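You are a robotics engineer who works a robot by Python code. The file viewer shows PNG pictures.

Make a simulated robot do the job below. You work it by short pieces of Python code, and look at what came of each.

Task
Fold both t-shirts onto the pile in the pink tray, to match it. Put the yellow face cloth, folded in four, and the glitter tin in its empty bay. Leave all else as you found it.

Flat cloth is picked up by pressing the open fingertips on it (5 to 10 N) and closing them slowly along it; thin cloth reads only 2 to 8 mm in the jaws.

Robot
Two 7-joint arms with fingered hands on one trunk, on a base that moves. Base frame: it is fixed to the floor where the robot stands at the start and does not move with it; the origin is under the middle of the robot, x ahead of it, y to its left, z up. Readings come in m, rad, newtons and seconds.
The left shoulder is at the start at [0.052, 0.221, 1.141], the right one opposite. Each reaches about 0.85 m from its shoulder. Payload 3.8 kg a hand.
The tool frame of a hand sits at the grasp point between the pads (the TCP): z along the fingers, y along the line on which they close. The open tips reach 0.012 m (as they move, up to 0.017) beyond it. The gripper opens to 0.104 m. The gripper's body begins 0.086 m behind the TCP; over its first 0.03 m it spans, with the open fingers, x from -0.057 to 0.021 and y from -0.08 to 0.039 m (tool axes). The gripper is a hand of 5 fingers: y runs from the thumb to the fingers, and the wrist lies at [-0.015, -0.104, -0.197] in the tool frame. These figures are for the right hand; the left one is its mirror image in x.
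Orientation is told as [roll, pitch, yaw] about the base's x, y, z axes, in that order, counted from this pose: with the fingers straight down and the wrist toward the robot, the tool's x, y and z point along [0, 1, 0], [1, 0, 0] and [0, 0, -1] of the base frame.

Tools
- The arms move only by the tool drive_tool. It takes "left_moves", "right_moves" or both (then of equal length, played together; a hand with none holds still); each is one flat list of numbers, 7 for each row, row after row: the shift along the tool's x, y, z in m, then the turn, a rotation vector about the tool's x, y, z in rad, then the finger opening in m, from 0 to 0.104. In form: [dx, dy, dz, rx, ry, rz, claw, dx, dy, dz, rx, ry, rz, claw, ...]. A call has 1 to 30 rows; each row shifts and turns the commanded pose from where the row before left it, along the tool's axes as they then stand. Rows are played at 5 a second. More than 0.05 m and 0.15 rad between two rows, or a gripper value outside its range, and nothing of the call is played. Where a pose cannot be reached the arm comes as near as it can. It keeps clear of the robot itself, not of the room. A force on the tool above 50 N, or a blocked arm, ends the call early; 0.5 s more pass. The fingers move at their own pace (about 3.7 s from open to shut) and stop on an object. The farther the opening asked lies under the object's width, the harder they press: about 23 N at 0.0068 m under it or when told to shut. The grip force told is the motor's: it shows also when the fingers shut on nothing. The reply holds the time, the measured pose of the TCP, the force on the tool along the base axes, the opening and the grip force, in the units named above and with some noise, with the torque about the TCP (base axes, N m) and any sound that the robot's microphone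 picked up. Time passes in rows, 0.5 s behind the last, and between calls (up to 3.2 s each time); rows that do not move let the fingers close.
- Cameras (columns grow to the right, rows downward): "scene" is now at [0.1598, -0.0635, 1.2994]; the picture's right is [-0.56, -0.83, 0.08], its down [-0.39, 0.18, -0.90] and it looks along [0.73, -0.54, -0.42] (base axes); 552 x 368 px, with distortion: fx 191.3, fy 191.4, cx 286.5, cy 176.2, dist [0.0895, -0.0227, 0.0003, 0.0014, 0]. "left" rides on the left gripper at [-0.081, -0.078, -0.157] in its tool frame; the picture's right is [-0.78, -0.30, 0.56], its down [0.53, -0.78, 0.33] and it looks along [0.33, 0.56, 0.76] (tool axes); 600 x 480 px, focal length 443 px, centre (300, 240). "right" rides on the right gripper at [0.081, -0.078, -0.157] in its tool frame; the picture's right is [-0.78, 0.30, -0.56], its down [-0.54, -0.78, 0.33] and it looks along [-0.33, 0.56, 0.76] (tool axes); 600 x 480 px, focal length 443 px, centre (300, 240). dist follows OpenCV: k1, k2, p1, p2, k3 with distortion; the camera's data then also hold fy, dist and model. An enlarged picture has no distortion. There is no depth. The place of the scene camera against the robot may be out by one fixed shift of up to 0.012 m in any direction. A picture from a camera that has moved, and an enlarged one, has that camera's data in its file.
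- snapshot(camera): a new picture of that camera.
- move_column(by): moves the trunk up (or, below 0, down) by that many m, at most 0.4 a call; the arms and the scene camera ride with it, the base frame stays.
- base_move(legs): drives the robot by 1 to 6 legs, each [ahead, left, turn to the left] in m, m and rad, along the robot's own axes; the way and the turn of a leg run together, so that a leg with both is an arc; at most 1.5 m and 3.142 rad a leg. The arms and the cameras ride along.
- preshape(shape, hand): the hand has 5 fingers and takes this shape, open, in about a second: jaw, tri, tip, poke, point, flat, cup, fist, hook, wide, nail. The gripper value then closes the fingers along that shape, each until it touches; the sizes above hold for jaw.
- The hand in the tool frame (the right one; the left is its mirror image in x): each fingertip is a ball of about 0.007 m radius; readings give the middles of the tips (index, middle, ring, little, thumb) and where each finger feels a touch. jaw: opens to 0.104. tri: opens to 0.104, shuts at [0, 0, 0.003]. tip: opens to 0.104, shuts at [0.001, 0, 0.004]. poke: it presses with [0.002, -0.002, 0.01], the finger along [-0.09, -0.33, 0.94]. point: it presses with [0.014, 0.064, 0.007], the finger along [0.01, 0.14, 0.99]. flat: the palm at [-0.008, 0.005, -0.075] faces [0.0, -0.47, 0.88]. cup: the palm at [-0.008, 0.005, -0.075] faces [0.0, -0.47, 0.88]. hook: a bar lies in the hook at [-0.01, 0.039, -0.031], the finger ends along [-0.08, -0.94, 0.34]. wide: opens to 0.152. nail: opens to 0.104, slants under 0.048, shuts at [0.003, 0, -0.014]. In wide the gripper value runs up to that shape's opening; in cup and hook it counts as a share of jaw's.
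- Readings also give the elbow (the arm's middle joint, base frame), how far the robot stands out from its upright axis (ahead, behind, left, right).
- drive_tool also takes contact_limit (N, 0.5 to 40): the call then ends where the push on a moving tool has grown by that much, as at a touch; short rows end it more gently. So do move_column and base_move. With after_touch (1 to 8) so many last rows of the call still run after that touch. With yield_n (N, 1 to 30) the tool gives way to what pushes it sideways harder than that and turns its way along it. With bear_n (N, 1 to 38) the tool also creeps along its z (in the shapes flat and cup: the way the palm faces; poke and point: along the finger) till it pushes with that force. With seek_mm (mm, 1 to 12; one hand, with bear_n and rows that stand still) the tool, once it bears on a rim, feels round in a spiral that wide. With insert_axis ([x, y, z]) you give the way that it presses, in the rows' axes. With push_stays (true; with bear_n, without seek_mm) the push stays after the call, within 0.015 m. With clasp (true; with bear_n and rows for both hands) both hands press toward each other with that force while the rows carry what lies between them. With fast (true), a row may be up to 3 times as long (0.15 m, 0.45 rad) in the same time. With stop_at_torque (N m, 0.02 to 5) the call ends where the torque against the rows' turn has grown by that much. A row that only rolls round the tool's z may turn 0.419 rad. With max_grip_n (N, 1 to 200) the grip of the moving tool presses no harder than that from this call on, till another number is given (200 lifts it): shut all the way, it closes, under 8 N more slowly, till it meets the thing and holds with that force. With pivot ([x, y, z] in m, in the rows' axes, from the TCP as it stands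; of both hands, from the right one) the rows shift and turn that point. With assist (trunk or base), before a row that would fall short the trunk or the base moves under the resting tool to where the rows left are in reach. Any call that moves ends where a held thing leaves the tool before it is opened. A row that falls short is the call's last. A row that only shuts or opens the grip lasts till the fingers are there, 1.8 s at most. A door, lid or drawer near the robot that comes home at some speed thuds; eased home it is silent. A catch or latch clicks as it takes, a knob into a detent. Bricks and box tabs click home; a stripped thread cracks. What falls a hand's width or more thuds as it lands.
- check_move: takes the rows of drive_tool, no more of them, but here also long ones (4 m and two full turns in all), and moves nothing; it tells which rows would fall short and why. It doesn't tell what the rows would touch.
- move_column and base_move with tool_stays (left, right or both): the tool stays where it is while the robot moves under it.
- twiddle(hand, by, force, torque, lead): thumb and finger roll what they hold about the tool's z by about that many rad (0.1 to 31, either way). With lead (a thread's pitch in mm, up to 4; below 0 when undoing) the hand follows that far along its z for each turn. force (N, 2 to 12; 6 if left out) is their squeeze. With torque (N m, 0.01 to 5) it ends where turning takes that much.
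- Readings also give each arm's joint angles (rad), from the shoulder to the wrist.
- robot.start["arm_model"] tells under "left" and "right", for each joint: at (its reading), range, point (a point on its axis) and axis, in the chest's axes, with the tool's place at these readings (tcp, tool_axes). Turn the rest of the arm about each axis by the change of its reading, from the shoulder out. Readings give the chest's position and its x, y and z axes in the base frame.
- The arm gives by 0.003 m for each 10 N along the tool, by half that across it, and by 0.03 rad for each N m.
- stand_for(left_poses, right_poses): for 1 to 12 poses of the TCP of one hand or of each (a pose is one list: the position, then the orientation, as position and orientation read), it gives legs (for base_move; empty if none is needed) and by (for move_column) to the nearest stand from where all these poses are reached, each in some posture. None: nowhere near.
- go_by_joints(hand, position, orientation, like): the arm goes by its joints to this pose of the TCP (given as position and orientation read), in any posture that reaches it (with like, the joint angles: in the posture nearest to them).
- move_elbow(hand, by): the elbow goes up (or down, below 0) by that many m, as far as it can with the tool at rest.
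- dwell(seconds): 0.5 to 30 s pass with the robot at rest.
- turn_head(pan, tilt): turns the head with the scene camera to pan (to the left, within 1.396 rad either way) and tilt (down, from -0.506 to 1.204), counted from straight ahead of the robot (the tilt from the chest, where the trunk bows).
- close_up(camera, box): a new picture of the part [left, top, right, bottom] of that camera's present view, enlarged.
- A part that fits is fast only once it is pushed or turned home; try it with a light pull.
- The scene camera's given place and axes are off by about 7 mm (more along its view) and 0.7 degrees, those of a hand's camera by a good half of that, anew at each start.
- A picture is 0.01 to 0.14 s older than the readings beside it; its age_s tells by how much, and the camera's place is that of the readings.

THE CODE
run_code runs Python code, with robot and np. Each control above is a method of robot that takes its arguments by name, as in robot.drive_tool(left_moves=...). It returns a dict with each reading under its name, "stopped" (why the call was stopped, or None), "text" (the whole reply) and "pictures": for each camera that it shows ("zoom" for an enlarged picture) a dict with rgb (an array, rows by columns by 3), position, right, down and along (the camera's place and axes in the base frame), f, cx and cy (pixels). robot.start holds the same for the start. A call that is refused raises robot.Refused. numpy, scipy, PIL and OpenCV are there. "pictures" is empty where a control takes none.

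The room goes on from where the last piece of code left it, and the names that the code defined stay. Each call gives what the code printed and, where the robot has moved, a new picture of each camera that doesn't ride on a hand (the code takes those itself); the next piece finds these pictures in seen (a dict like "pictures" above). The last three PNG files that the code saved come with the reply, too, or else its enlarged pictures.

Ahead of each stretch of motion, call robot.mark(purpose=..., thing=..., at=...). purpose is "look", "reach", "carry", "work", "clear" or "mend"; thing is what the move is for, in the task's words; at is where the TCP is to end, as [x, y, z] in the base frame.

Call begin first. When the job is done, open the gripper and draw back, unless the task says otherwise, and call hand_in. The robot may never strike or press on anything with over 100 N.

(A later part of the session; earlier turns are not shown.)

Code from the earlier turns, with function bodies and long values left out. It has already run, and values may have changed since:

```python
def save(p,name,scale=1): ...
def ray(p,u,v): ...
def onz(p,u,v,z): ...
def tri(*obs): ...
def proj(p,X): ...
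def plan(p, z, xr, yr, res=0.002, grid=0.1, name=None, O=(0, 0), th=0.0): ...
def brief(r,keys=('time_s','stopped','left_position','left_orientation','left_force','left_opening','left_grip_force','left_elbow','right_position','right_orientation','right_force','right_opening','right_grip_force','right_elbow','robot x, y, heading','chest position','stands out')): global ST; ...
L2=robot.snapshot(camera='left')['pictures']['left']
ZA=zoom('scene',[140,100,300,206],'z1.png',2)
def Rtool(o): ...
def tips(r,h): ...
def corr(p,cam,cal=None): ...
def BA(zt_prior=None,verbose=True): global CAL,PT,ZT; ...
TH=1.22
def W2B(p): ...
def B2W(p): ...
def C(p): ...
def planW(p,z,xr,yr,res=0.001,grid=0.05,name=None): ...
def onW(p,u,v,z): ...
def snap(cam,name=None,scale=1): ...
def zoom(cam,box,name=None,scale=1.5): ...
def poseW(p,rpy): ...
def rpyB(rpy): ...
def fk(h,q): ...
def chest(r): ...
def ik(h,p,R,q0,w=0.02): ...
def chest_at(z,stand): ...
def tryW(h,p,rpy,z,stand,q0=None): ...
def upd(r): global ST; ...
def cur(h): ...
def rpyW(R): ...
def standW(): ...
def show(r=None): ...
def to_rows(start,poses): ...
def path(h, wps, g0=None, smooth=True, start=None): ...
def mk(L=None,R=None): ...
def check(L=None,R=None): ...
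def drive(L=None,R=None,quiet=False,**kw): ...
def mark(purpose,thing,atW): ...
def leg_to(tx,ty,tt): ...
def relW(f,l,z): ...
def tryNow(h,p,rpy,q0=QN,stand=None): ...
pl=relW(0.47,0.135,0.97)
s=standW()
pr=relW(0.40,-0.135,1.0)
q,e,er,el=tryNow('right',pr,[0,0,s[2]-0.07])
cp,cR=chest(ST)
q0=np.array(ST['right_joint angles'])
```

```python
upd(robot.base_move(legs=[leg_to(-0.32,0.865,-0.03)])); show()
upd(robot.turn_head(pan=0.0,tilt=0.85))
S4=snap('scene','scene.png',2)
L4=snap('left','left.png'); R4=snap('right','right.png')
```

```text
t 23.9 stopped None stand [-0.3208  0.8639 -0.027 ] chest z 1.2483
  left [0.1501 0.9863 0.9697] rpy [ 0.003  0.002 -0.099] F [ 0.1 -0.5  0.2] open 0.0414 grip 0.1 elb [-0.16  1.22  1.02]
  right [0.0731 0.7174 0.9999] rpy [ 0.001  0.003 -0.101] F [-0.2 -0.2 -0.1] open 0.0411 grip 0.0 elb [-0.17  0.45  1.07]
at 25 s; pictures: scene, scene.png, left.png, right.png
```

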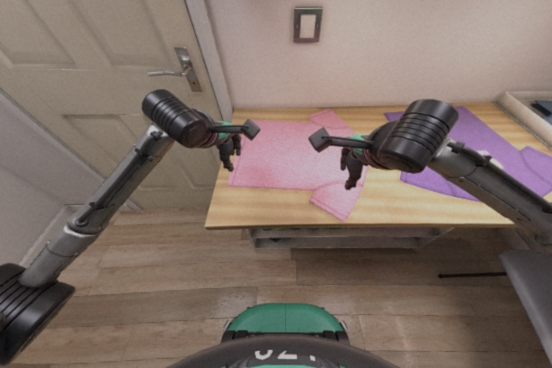

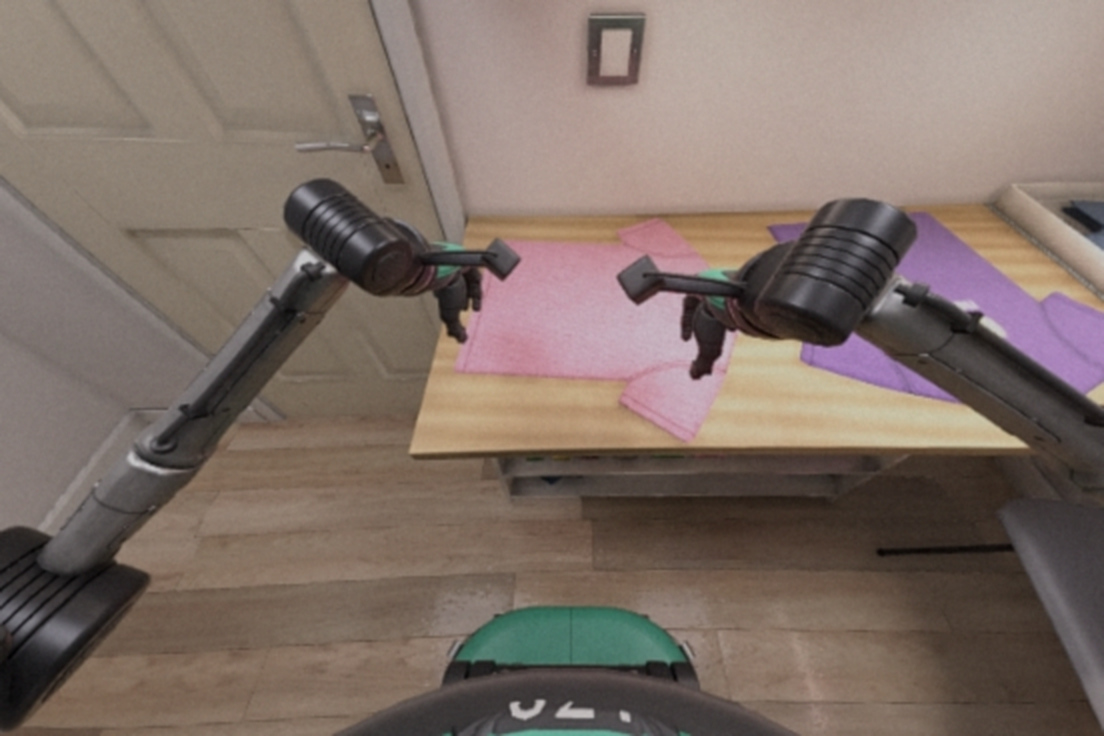

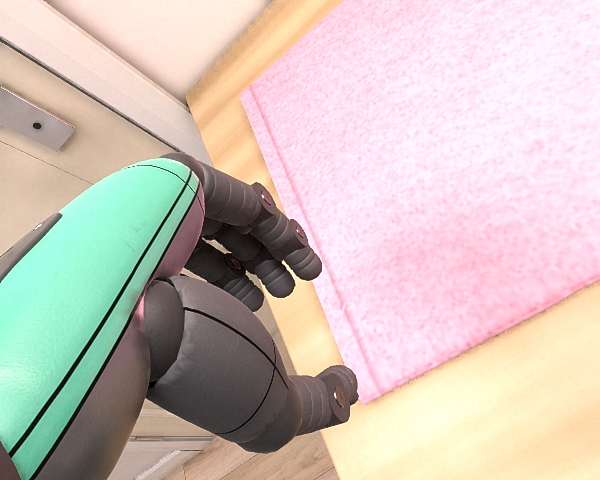

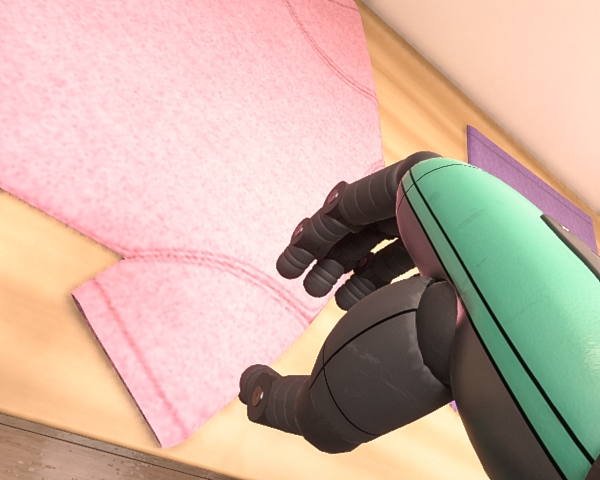

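```python
print('hem near L4',onW(L4,363,405,0.875),' S4',onW(S4,456/2,371/2,0.875))
print('hem far L4',onW(L4,240,95,0.875))
print('tip R4',onW(R4,164,447,0.875),' S4',onW(S4,690/2,441/2,0.875))
print('low R4',onW(R4,72,292,0.875),' S4',onW(S4,621/2,401/2,0.875))
print('armpit',onW(R4,124,259,0.875))
print(tri((C(L4),363,405),(C(ZA),90,249)),tri((C(R4),164,447),(C(ZA),346,316.5),(C(L2),410,379)))
z=zoom('right',[50,240,230,460],'z1.png',1.5)
z=zoom('left',[300,300,460,430],'z2.png',1.5)
```

```text
hem near L4 [0.137  1.0259 0.875 ]  S4 [0.1371 1.0266 0.875 ]
hem far L4 [0.4542 0.9996 0.875 ]
tip R4 [0.0198 0.7118 0.875 ]  S4 [0.0164 0.7032 0.875 ]
low R4 [0.0833 0.796  0.875 ]  S4 [0.0783 0.786  0.875 ]
armpit [0.115  0.7782 0.875 ]
(array([-0.1918,  0.8583,  0.8733]), [0.0006343052657514444, 0.0006343052657514838]) (array([0.0708, 0.6373, 0.8629]), [0.0029926289801874987, 0.0037719368229770373, 0.004489423892962868])
at 25 s; pictures: z1.png, z2.png
```

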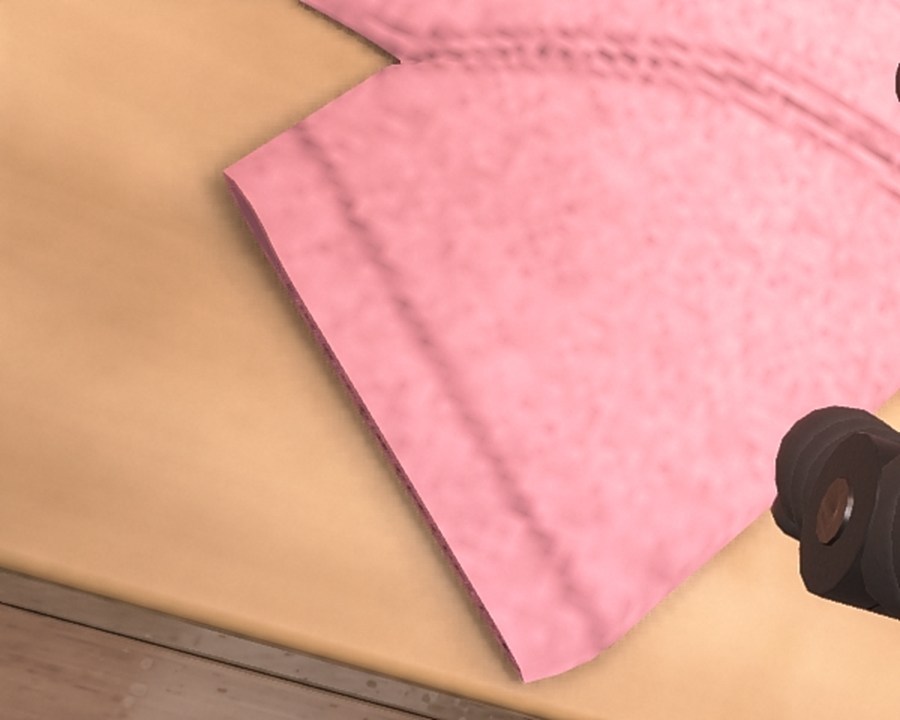

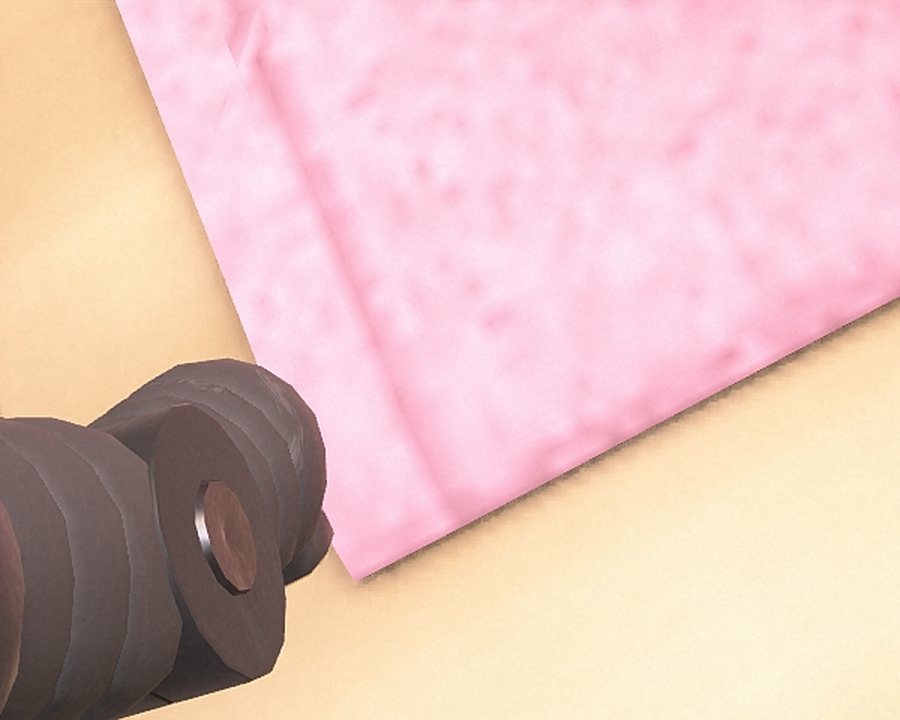

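```python
class Sh:
    def __init__(s,collar,hem):
        s.o=np.array(collar[:2],float); d=np.array(hem[:2])-s.o; s.L=np.linalg.norm(d); s.s=d/s.L; s.t=np.array([s.s[1],-s.s[0]]); s.yaw=np.arctan2(s.t[1],s.t[0])
    def P(s,a,b,z): return np.r_[s.o+a*s.s+b*s.t,z]
    def inv(s,p): d=np.array(p[:2])-s.o; return np.array([d@s.s,d@s.t])
PK=Sh([0.2565,0.571],[0.2965,1.014]); print(PK.L,PK.yaw)
yaw=PK.yaw
gl=PK.P(0.41,-0.134,0.893); gr=PK.P(0.135,-0.207,0.893); print(gl,gr)
mark('reach','pink t-shirt, near side',gr)
drive(L=path('left',[(4,gl+[0,0,0.02],[0,0,yaw],0.036),(2,gl,None,None)]),R=path('right',[(4,gr+[0,0,0.02],[0,0,yaw],0.036),(2,gr,None,None)]))
def still(h,n,g): 
    p,R=cur(h); return [(p,R,g)]*n
drive(L=still('left',6,0.036),R=still('right',6,0.036),bear_n=7)
print(ST['text'])
L5=snap('left','left.png'); R5=snap('right','right.png')
```

```text
0.44480220323195346 -0.09004926240385164
[0.1599 0.9914 0.893 ] [0.0625 0.7241 0.893 ]
t 26.6 stopped None stand [-0.3206  0.8642 -0.027 ] chest z 1.2483
  left [0.1596 0.9917 0.8927] rpy [ 0.002  0.002 -0.091] F [-0.2 -0.2  0.3] open 0.037 grip 0.0 elb [-0.19  1.22  1.01]
  right [0.0625 0.724  0.8933] rpy [ 0.002  0.002 -0.089] F [-0.2 -0.2  0. ] open 0.0377 grip 0.0 elb [-0.22  0.44  1.05]
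  | left joints allow a turn about the tool's z of: [3.665, -1.396] | right joints allow a turn about the tool's z of: [0.698, -4.189]
t 28.3 stopped None stand [-0.3206  0.8642 -0.025 ] chest z 1.2483
  left [0.1595 0.9914 0.8761] rpy [ 0.002  0.002 -0.091] F [-0.2 -0.1  0.6] open 0.037 grip 0.0 elb [-0.19  1.22  1.  ]
  right [0.0629 0.7239 0.8834] rpy [ 0.003 -0.005 -0.091] F [ 1.2 -0.3  6.7] open 0.0352 grip 5.0 elb [-0.22  0.44  1.05]
  | left_mean force: [0.2, -0.11, 0.25] | right_mean force: [0.14, -0.23, 3.52] | left joints allow a turn about the tool's z of: [3.665, -1.571] | right joints allow a turn about the tool's z of: [0.698, -4.189]
time_s: 28.3
left_position: [-0.1505, 0.8669, 0.8761]
left_orientation: [0.002, 0.002, 1.129]
left_force: [0.0, -0.2, 0.6]
left_mean force: [0.2, -0.11, 0.25]
left_ft_torque: [-0.01, 0.02, 0.02]
left_opening: 0.037
left_grip_force: 0.0
left_shape: jaw
left_fingertips: [[-0.006, 0.0254, 0.0038], [0.0104, 0.0251, 0.0038], [0.0273, 0.0252, -0.0002], [0.0431, 0.0282, -0.0116], [0.0004, -0.0255, 0.0028]]
left_joint angles: [0.323, 0.545, -0.572, 1.97, 0.244, -1.335, 0.642]
left_elbow: [-0.4859, 0.616, 1.005]
right_position: [0.0675, 0.6842, 0.8834]
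right_orientation: [0.003, -0.005, 1.129]
right_force: [0.7, 1.0, 6.7]
right_mean force: [0.14, -0.23, 3.52]
right_ft_torque: [0.16, -0.06, -0.02]
right_opening: 0.0352
right_grip_force: 5.0
right_shape: jaw
right_fingertips: [[0.0061, 0.0236, 0.0037], [-0.0113, 0.0246, 0.0035], [-0.0273, 0.0211, -0.0001], [-0.0429, 0.0237, -0.0129], [0.0, -0.0218, 0.0015]]
right_joint angles: [0.38, 0.827, -0.89, 2.274, 0.183, -1.452, 1.145]
right_elbow: [0.2349, 0.322, 1.05]
left joints allow a turn about the tool's z of: [3.665, -1.571]
right joints allow a turn about the tool's z of: [0.698, -4.189]
trunk travel left (down, up): [-0.319, 0.137]
robot x, y, heading: [-0.196, 0.3723, 1.195]
stands out: [0.54, 0.39, 0.44, 0.49]
chest position: [-0.2027, 0.3592, 1.2483]
chest axes: [[0.3701, 0.9276, -0.0507], [-0.9288, 0.3706, -0.0001], [0.0187, 0.0471, 0.9987]]
head pan, tilt: [0.0, 0.85]
at 29 s; pictures: scene, left.png, right.png
```

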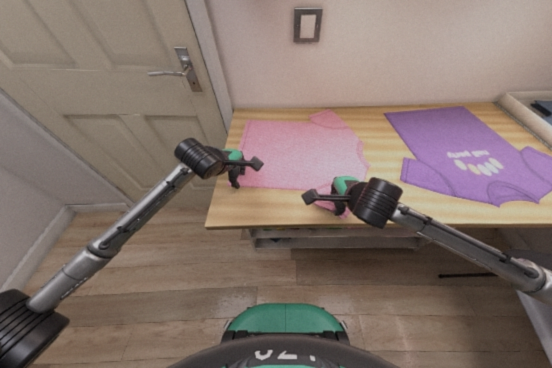

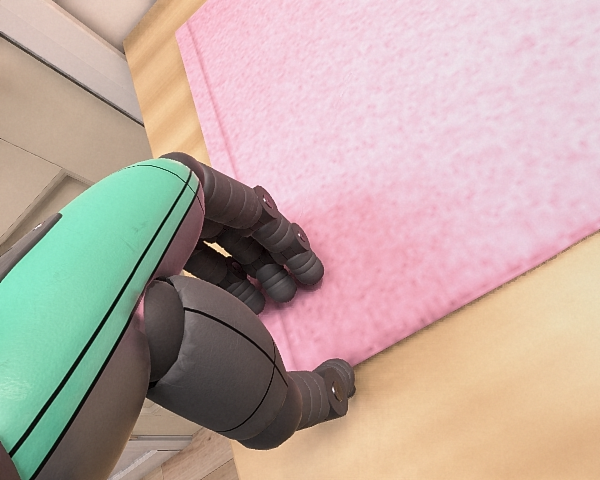

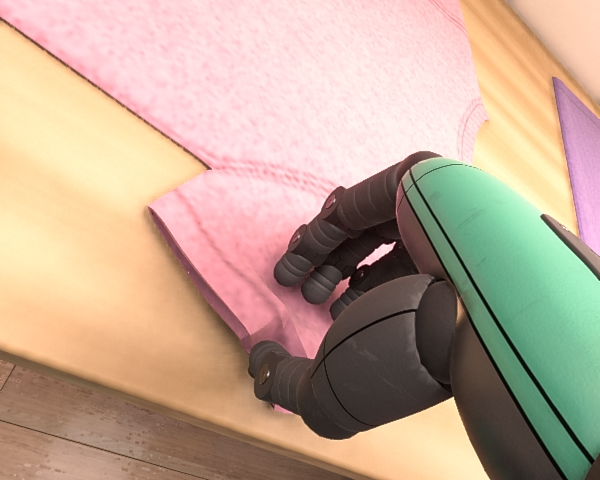

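```python
def pinch_rows(h,g0,n_still=3,comp=0.5,step=0.004,n_end=2):
    p,R=cur(h); out=[(p,R,g0)]*n_still; g=g0
    while g>1e-6:
        g=max(0.0,g-step)
        if g<0.003: g=0.0
        out.append((p+R[:,1]*comp*(g0-max(g,0.004)),R,g))
    out+=[out[-1]]*n_end
    return out
mark('work','pink t-shirt, near side',gr)
drive(L=pinch_rows('left',0.036,4),R=pinch_rows('right',0.036,4),bear_n=7)
for h in('left','right'): print(ST[h+'_fingertips'])
L5=snap('left','left.png'); R5=snap('right','right.png')
```

```text
t 32.2 stopped None stand [-0.3206  0.8642 -0.027 ] chest z 1.2486
  left [0.175  0.9897 0.8747] rpy [-0.    -0.003 -0.091] F [-1.5 -0.5  8.1] open 0.0044 grip 23.0 elb [-0.18  1.21  1.  ]
  right [0.0771 0.7222 0.8831] rpy [ 0.003 -0.005 -0.089] F [-1.5 -1.1  7.3] open 0.0092 grip 22.7 elb [-0.21  0.45  1.05]
  | left_mean force: [-0.04, -1.39, 7.53] | right_mean force: [-0.32, -1.89, 8.13] | left joints allow a turn about the tool's z of: [3.491, -1.571] | right joints allow a turn about the tool's z of: [1.222, -4.189]
[[-0.0052, 0.0079, 0.0032], [0.0107, 0.0092, 0.0022], [0.0271, 0.004, -0.0003], [0.0416, 0.0058, -0.0124], [-0.002, 0.0016, -0.0008]]
[[0.0068, 0.0115, 0.0032], [-0.0109, 0.0093, 0.0028], [-0.027, 0.0069, 0.0008], [-0.0416, 0.0095, -0.0114], [0.0013, -0.0011, -0.0007]]
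at 32 s; pictures: scene, left.png, right.png
```

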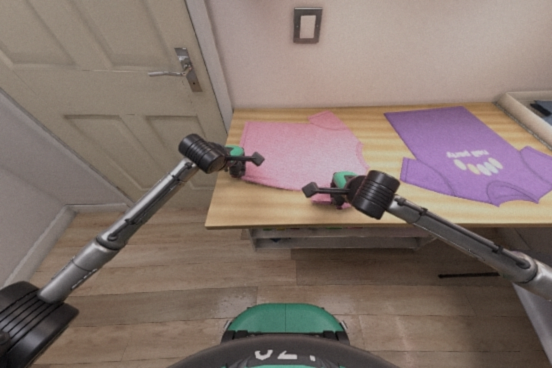

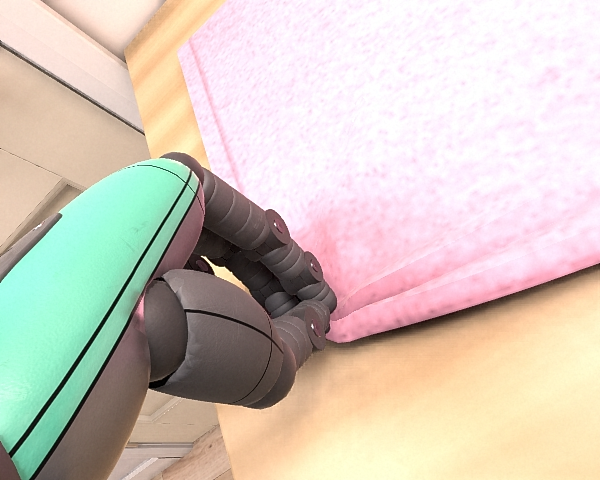

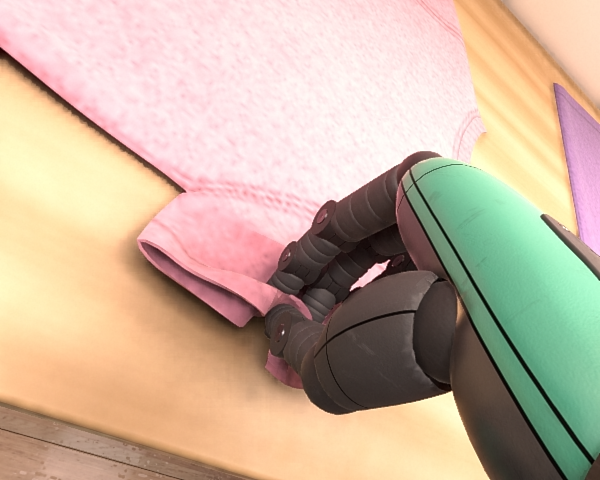

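```python
z=zoom('left',[250,230,450,390],'z1.png',1.5)
z=zoom('right',[120,170,380,400],'z2.png',1.5)
S5=zoom('scene',[200,95,400,235],'z3.png',2)
print(PK.inv(onW(L5,177,51,0.872)),PK.inv(onW(L4,240,95,0.872)))
```

```text
[0.448  0.1501] [0.446  0.1628]
at 32 s; pictures: z1.png, z2.png, z3.png
```

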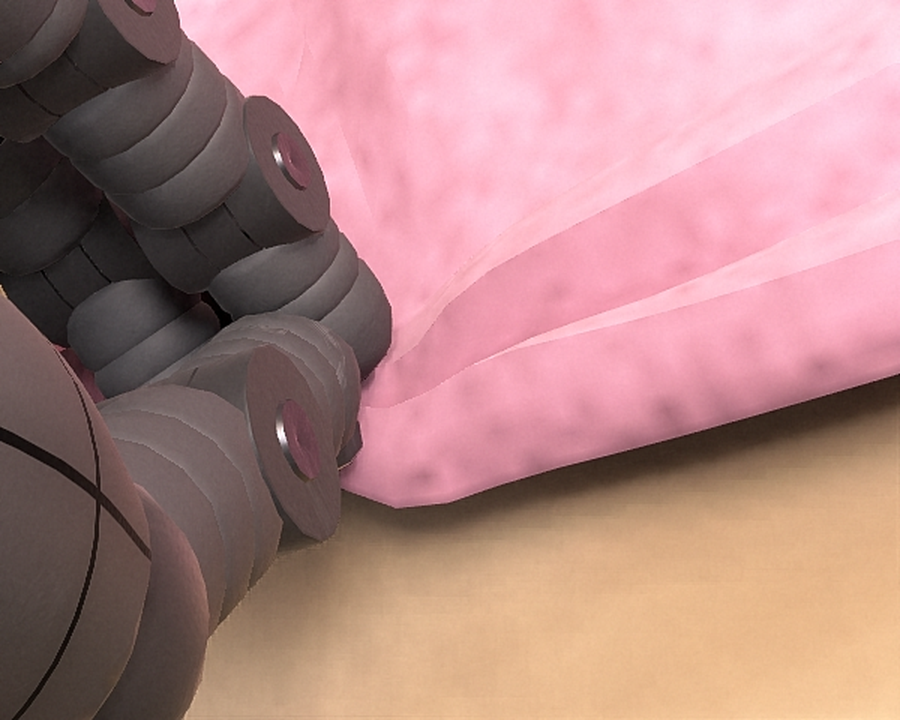

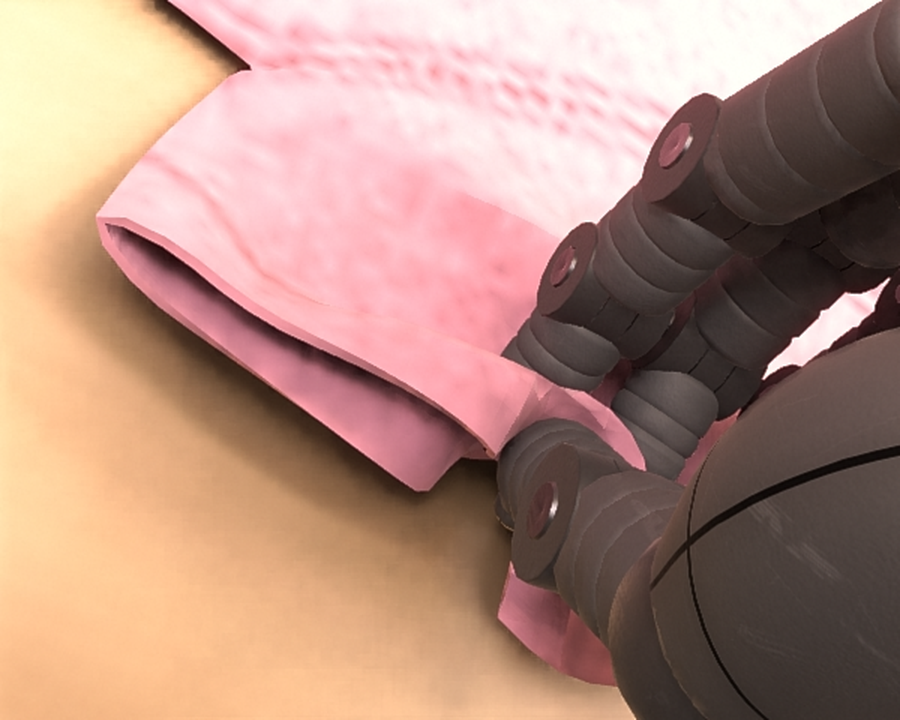

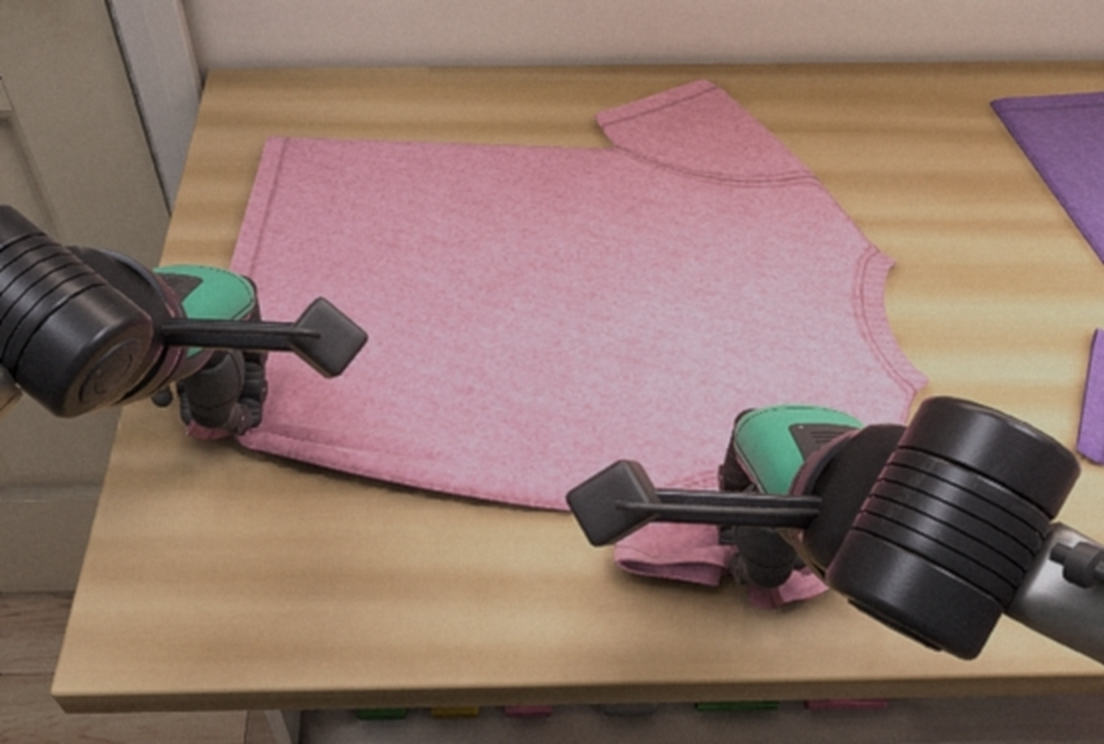

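```python
ZS=0.872
for n,(u,v) in {'hemfar':(267,138),'collar far':(895,266),'collar near':(928,383),'far tip':(707,80),'far low':(597,119),'far armpit':(613,149)}.items(): print(n,PK.inv(onW(S5,u/2,v/2,ZS)))
print(PK.inv(onW(S4,*proj(C(S4),W2B([0.4595,1.0034,0.875]))[0],ZS)))
planW(S5,ZS,(-0.02,0.56),(0.5,1.1),name='p0.png')
planW(S4,ZS,(-0.02,0.56),(0.5,1.1),name='p1.png')
print(PK.inv(cur('left')[0]),PK.inv(cur('right')[0]))
```

```text
hemfar [0.4519 0.1576]
collar far [0.0069 0.0443]
collar near [ 0.0059 -0.059 ]
far tip [0.1166 0.2541]
far low [0.2043 0.1966]
far armpit [0.1926 0.1599]
[0.4502 0.1674]
[ 0.4097 -0.1189] [ 0.1344 -0.1922]
at 32 s; pictures: p0.png, p1.png
```

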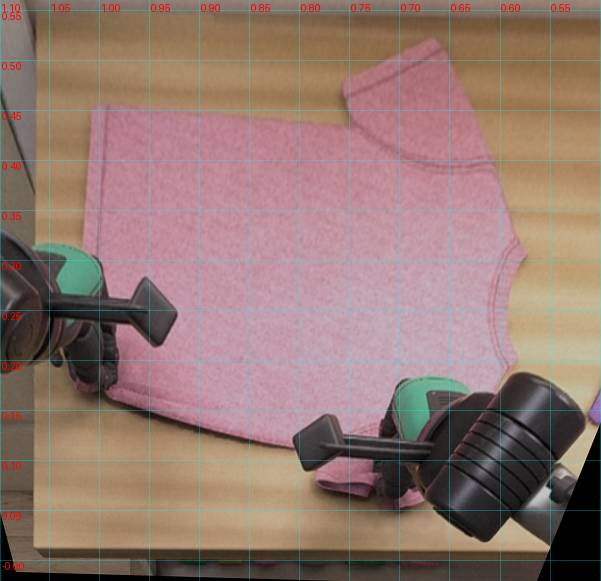

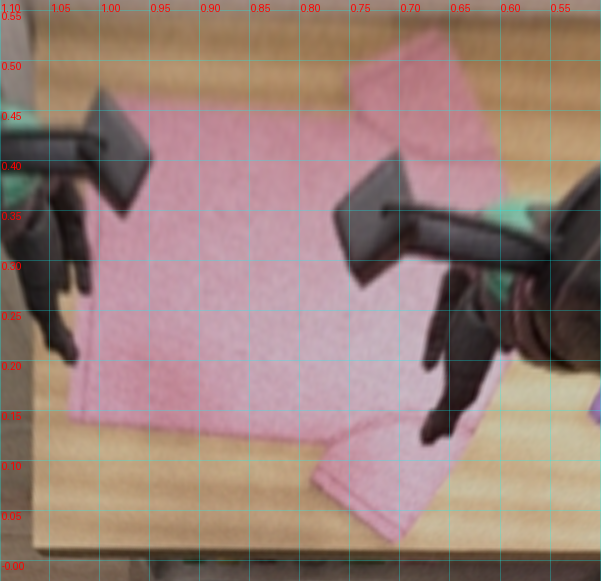

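```python
zl=0.8747; zr=0.8831
mark('work','pink t-shirt, fold the near side in',PK.P(0.134,0.0,0.90))
drive(L=path('left',[(3,PK.P(0.41,-0.117,zl+0.018),None,0),(4,PK.P(0.41,-0.10,zl+0.035),None,0)],g0=0),
      R=path('right',[(3,PK.P(0.134,-0.18,zr+0.04),None,0),(4,PK.P(0.134,-0.11,zr+0.08),None,0)],g0=0))
L5=snap('left','left.png'); R5=snap('right','right.png')
S5=zoom('scene',[200,95,400,235],'z3.png',2)
```

```text
t 34.3 stopped None stand [-0.3206  0.8642 -0.027 ] chest z 1.2482
  left [0.1939 0.9883 0.9054] rpy [ 0.001  0.002 -0.091] F [-0.1 -0.   0. ] open 0.0033 grip 22.9 elb [-0.16  1.21  1.01]
  right [0.1601 0.7142 0.9599] rpy [-0.001  0.    -0.085] F [-0.4  0.1 -0.2] open 0.0067 grip 23.2 elb [-0.15  0.47  1.06]
  | left joints allow a turn about the tool's z of: [3.491, -1.571] | right joints allow a turn about the tool's z of: [0.698, -3.84]
at 35 s; pictures: scene, left.png, right.png, z3.png
```

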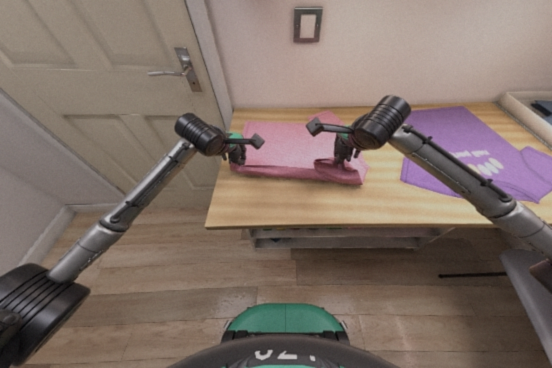

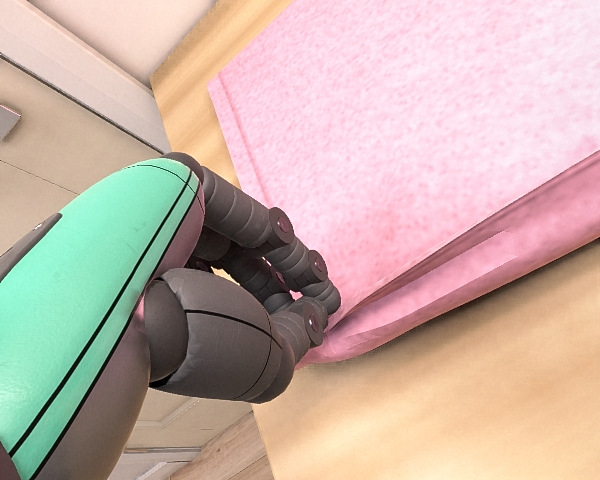

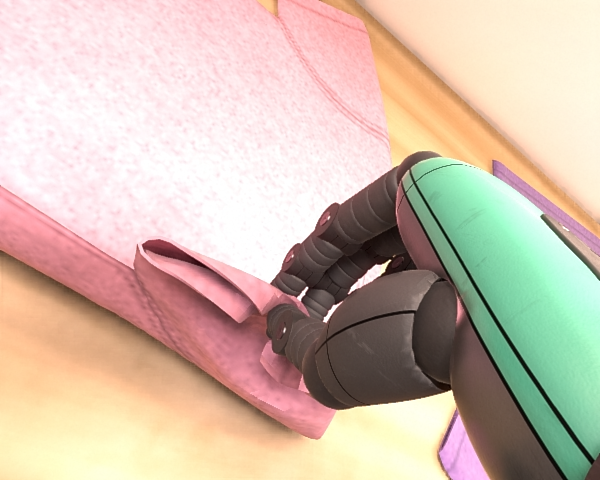

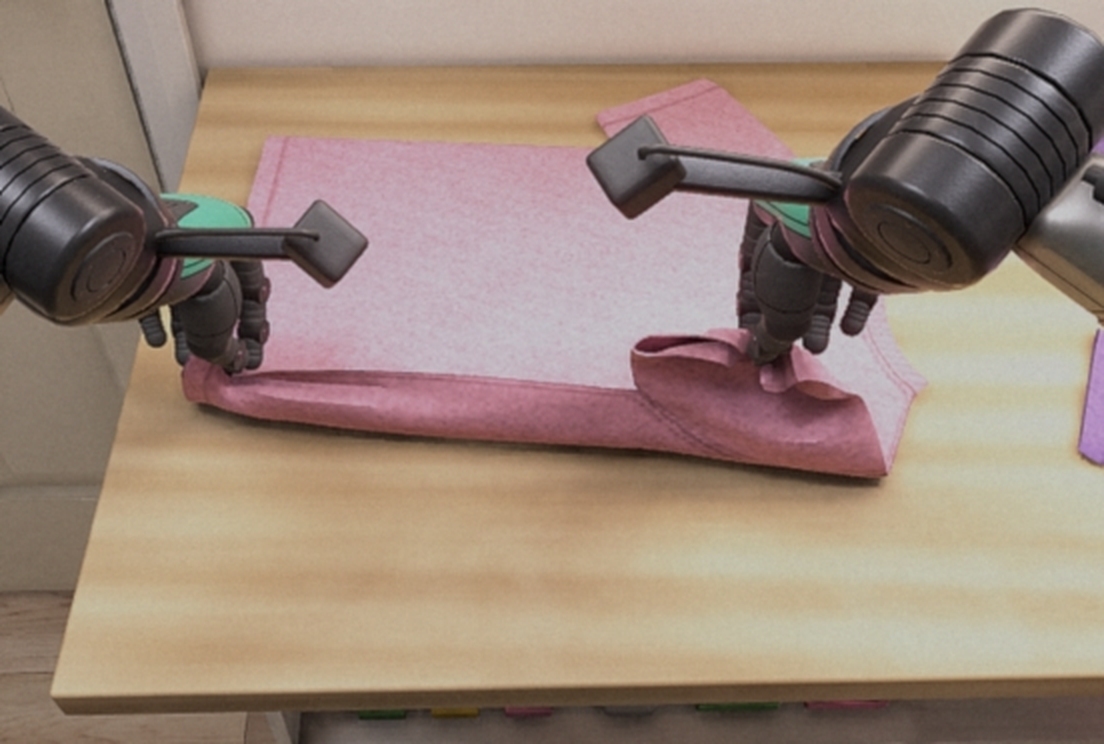

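```python
z=zoom('left',[260,250,460,400],'z1.png',1.5)
z=zoom('scene',[222,145,282,185],'z2.png',2)
planW(S5,ZS,(-0.02,0.56),(0.5,1.1),name='p0.png')
for n,(u,v) in {'sh':(886,476),'mid':(560,445),'hem':(195,402)}.items(): print(n,PK.inv(onW(S5,u/2,v/2,ZS+0.008)))
```

```text
sh [ 0.0478 -0.136 ]
mid [ 0.2279 -0.1255]
hem [ 0.4415 -0.1071]
at 35 s; pictures: z1.png, z2.png, p0.png
```

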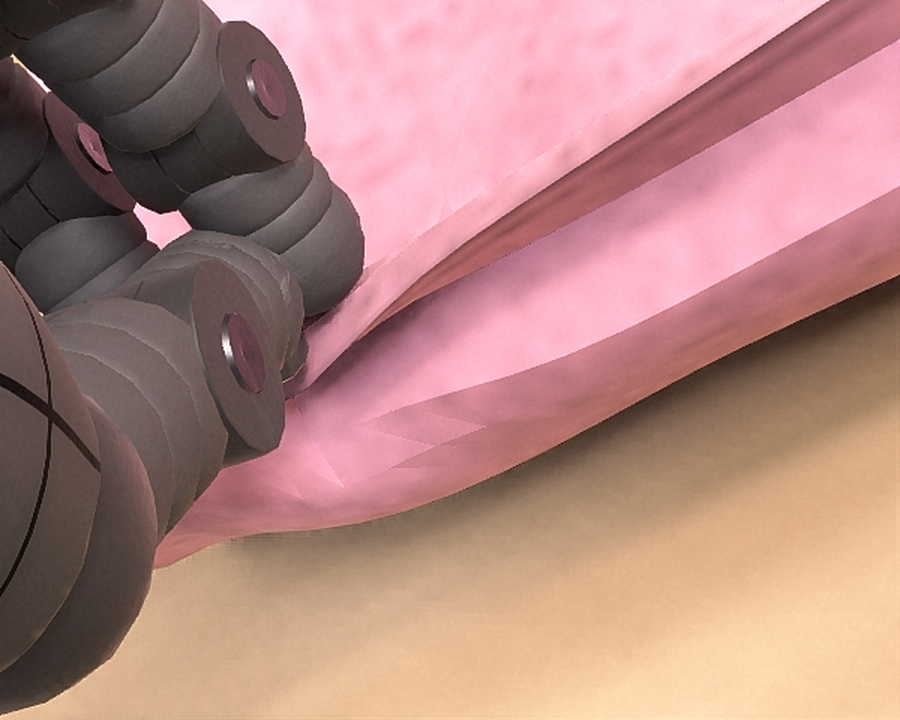

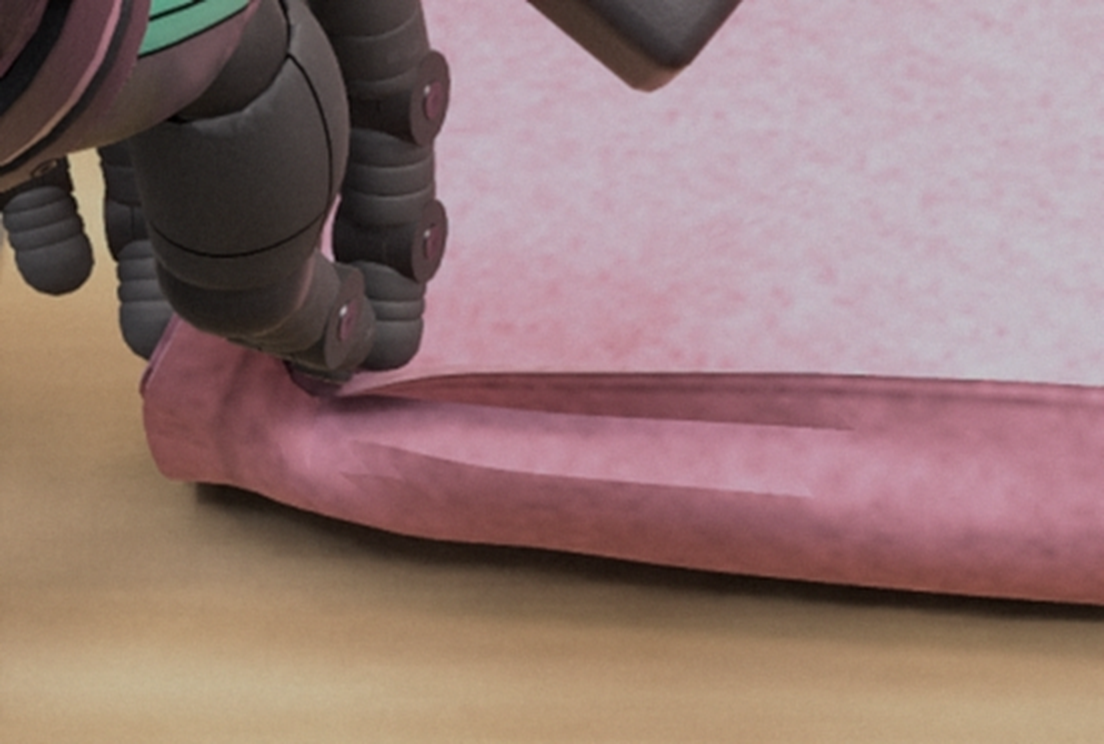

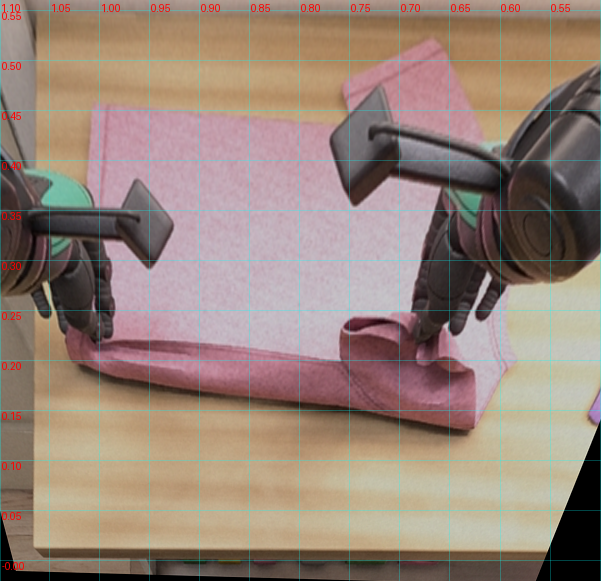

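```python
drive(L=path('left',[(4,PK.P(0.41,-0.06,zl+0.034),None,0),(4,PK.P(0.41,-0.036,zl+0.016),None,0)],g0=0),
      R=path('right',[(4,PK.P(0.134,-0.04,zr+0.06),None,0),(4,PK.P(0.134,-0.004,zr+0.018),None,0)],g0=0))
L5=snap('left','left.png'); 
S5=zoom('scene',[200,95,400,235],'z3.png',2)
def planS(p,sh,z,sr=(-0.06,0.52),tr=(-0.28,0.28),res=0.0007,name='p0.png',grid=0.05):
    # up = +t, left = +s
    return plan(C(p),z,tr,sr,res,grid,name,O=W2B(np.r_[sh.o,0])[:2],th=TH+sh.yaw)
planS(S5,PK,0.877)
```

```text
t 36.6 stopped None stand [-0.3206  0.8642 -0.027 ] chest z 1.2485
  left [0.2582 0.983  0.8907] rpy [ 0.002  0.002 -0.093] F [-0.2 -0.6  0.3] open 0.0033 grip 23.1 elb [-0.12  1.17  1.02]
  right [0.2647 0.7047 0.9002] rpy [-0.001  0.    -0.085] F [0.  0.2 0.1] open 0.0067 grip 22.9 elb [-0.11  0.52  1.06]
  | left joints allow a turn about the tool's z of: [1.745, -1.92] | right joints allow a turn about the tool's z of: [1.745, -1.745]
at 37 s; pictures: scene, left.png, z3.png, p0.png
```

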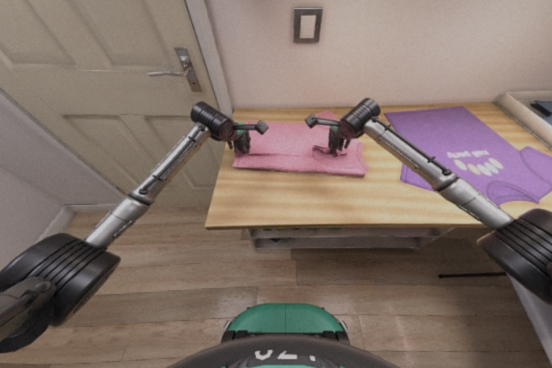

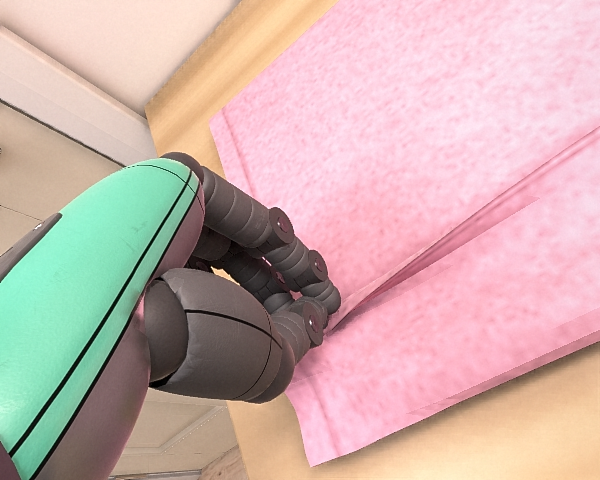

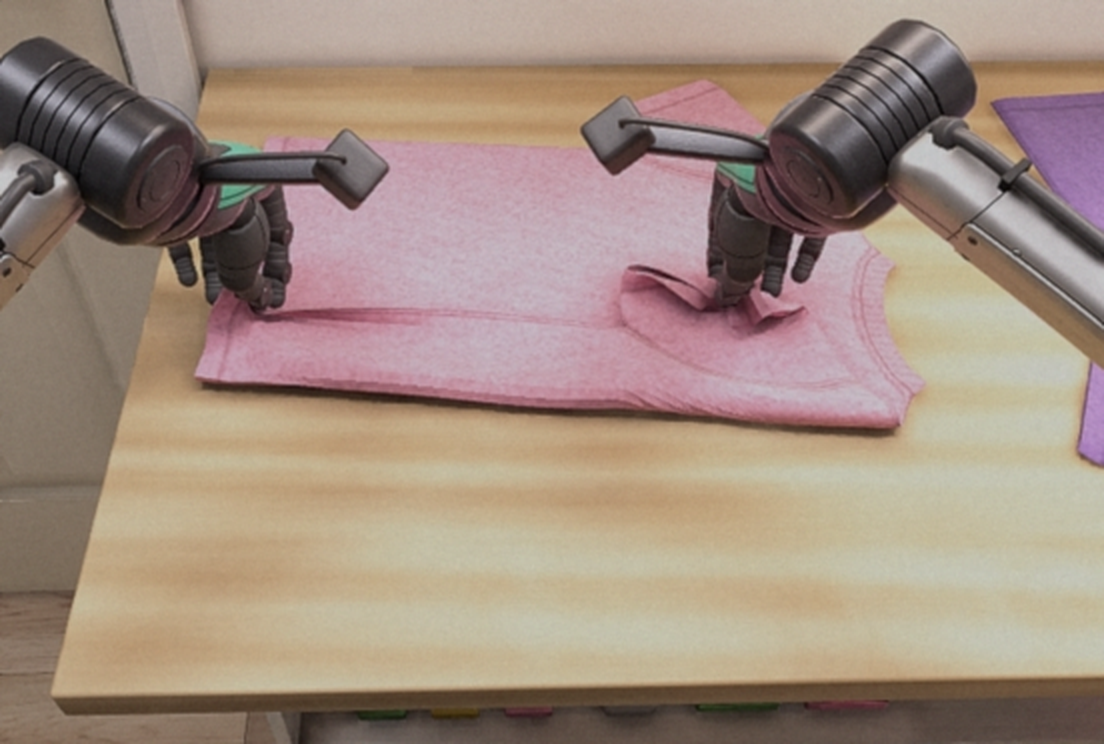

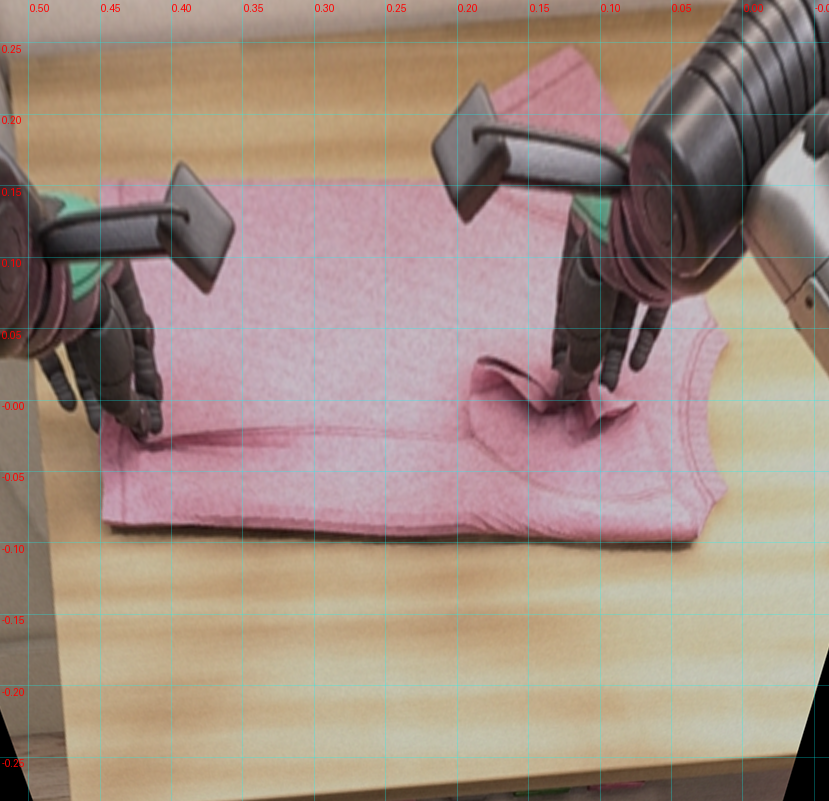

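```python
mark('clear','pink t-shirt, near side',PK.P(0.134,0.06,0.96))
drive(L=path('left',[(3,PK.P(0.41,-0.048,zl+0.012),None,0),(5,PK.P(0.41,-0.04,zl+0.014),None,0.036),(3,PK.P(0.41,-0.03,zl+0.05),None,0.036),(3,PK.P(0.41,0.03,zl+0.085),None,0.036)],g0=0),
      R=path('right',[(3,PK.P(0.134,-0.003,zr+0.013),None,0),(5,PK.P(0.134,0.012,zr+0.016),None,0.036),(3,PK.P(0.134,0.03,zr+0.05),None,0.036),(3,PK.P(0.134,0.09,zr+0.08),None,0.036)],g0=0))
L5=snap('left','left.png'); 
S5=zoom('scene',[200,95,400,235],'z3.png',2)
planS(S5,PK,0.877)
```

```text
t 40.3 stopped None stand [-0.3206  0.8642 -0.027 ] chest z 1.2485
  left [0.3229 0.977  0.96  ] rpy [ 0.003  0.004 -0.093] F [-0.1 -0.1  0. ] open 0.0352 grip 0.1 elb [-0.06  1.14  1.07]
  right [0.358  0.6967 0.9637] rpy [-0.003  0.002 -0.092] F [-0.3 -0.2  0.1] open 0.0352 grip 0.0 elb [-0.05  0.57  1.12]
  | left joints allow a turn about the tool's z of: [1.222, -1.396] | right joints allow a turn about the tool's z of: [0.873, -1.047]
at 40 s; pictures: scene, left.png, z3.png, p0.png
```

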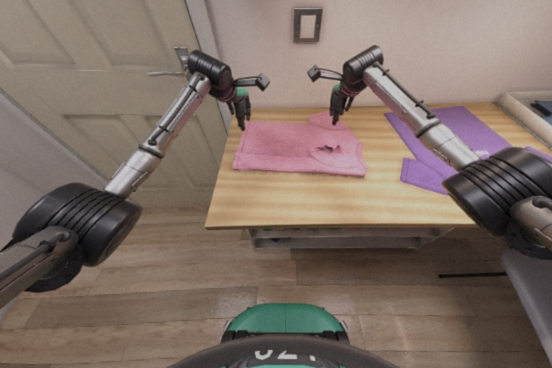

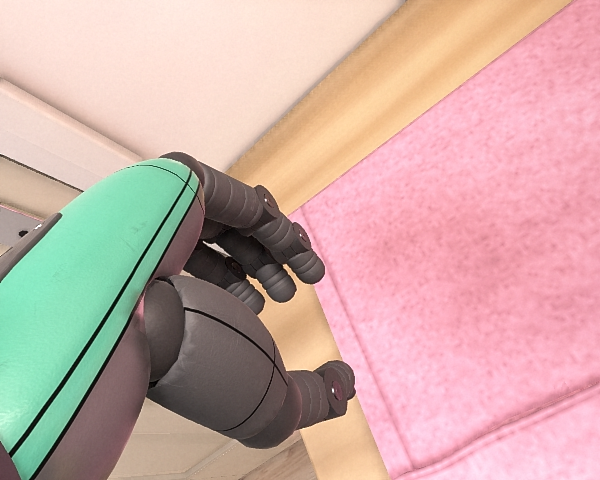

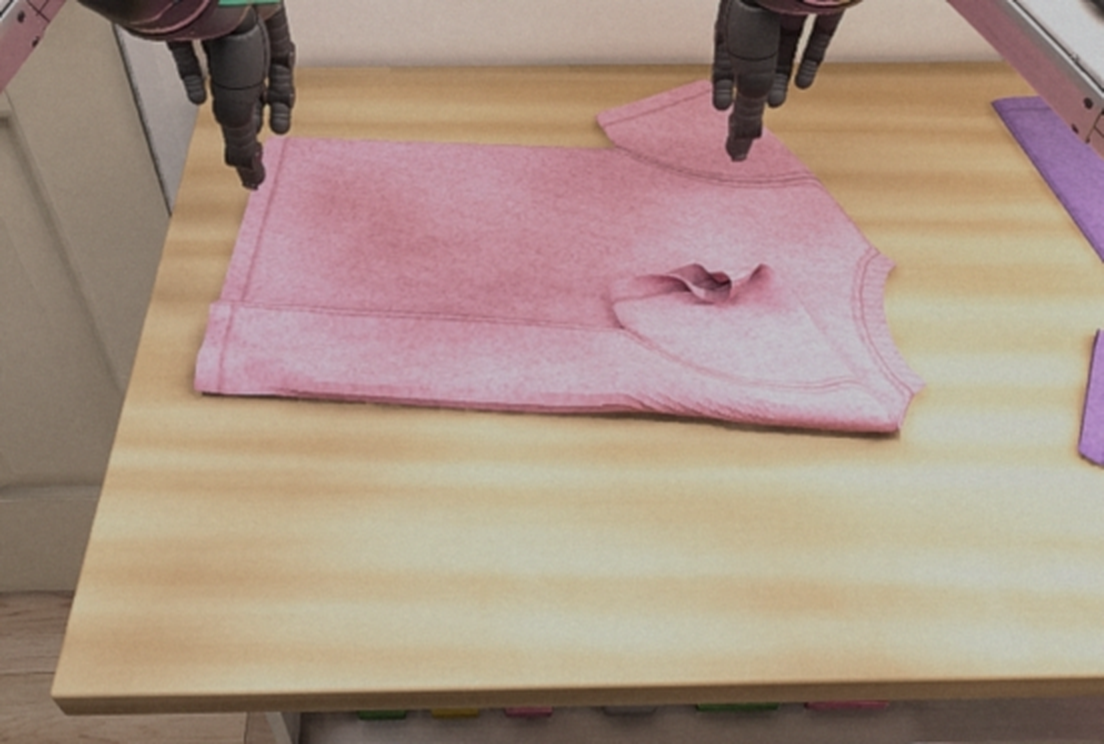

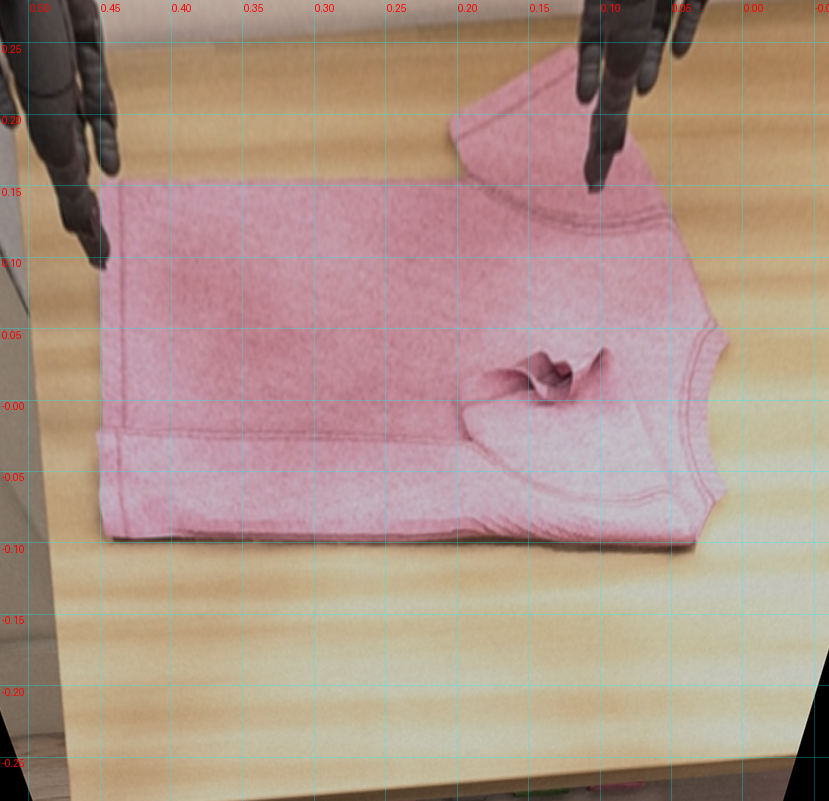

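```python
z=zoom('scene',[302,130,356,166],'z1.png',2)
R5=snap('right','right.png')
```

```text
at 40 s; pictures: z1.png, right.png
```

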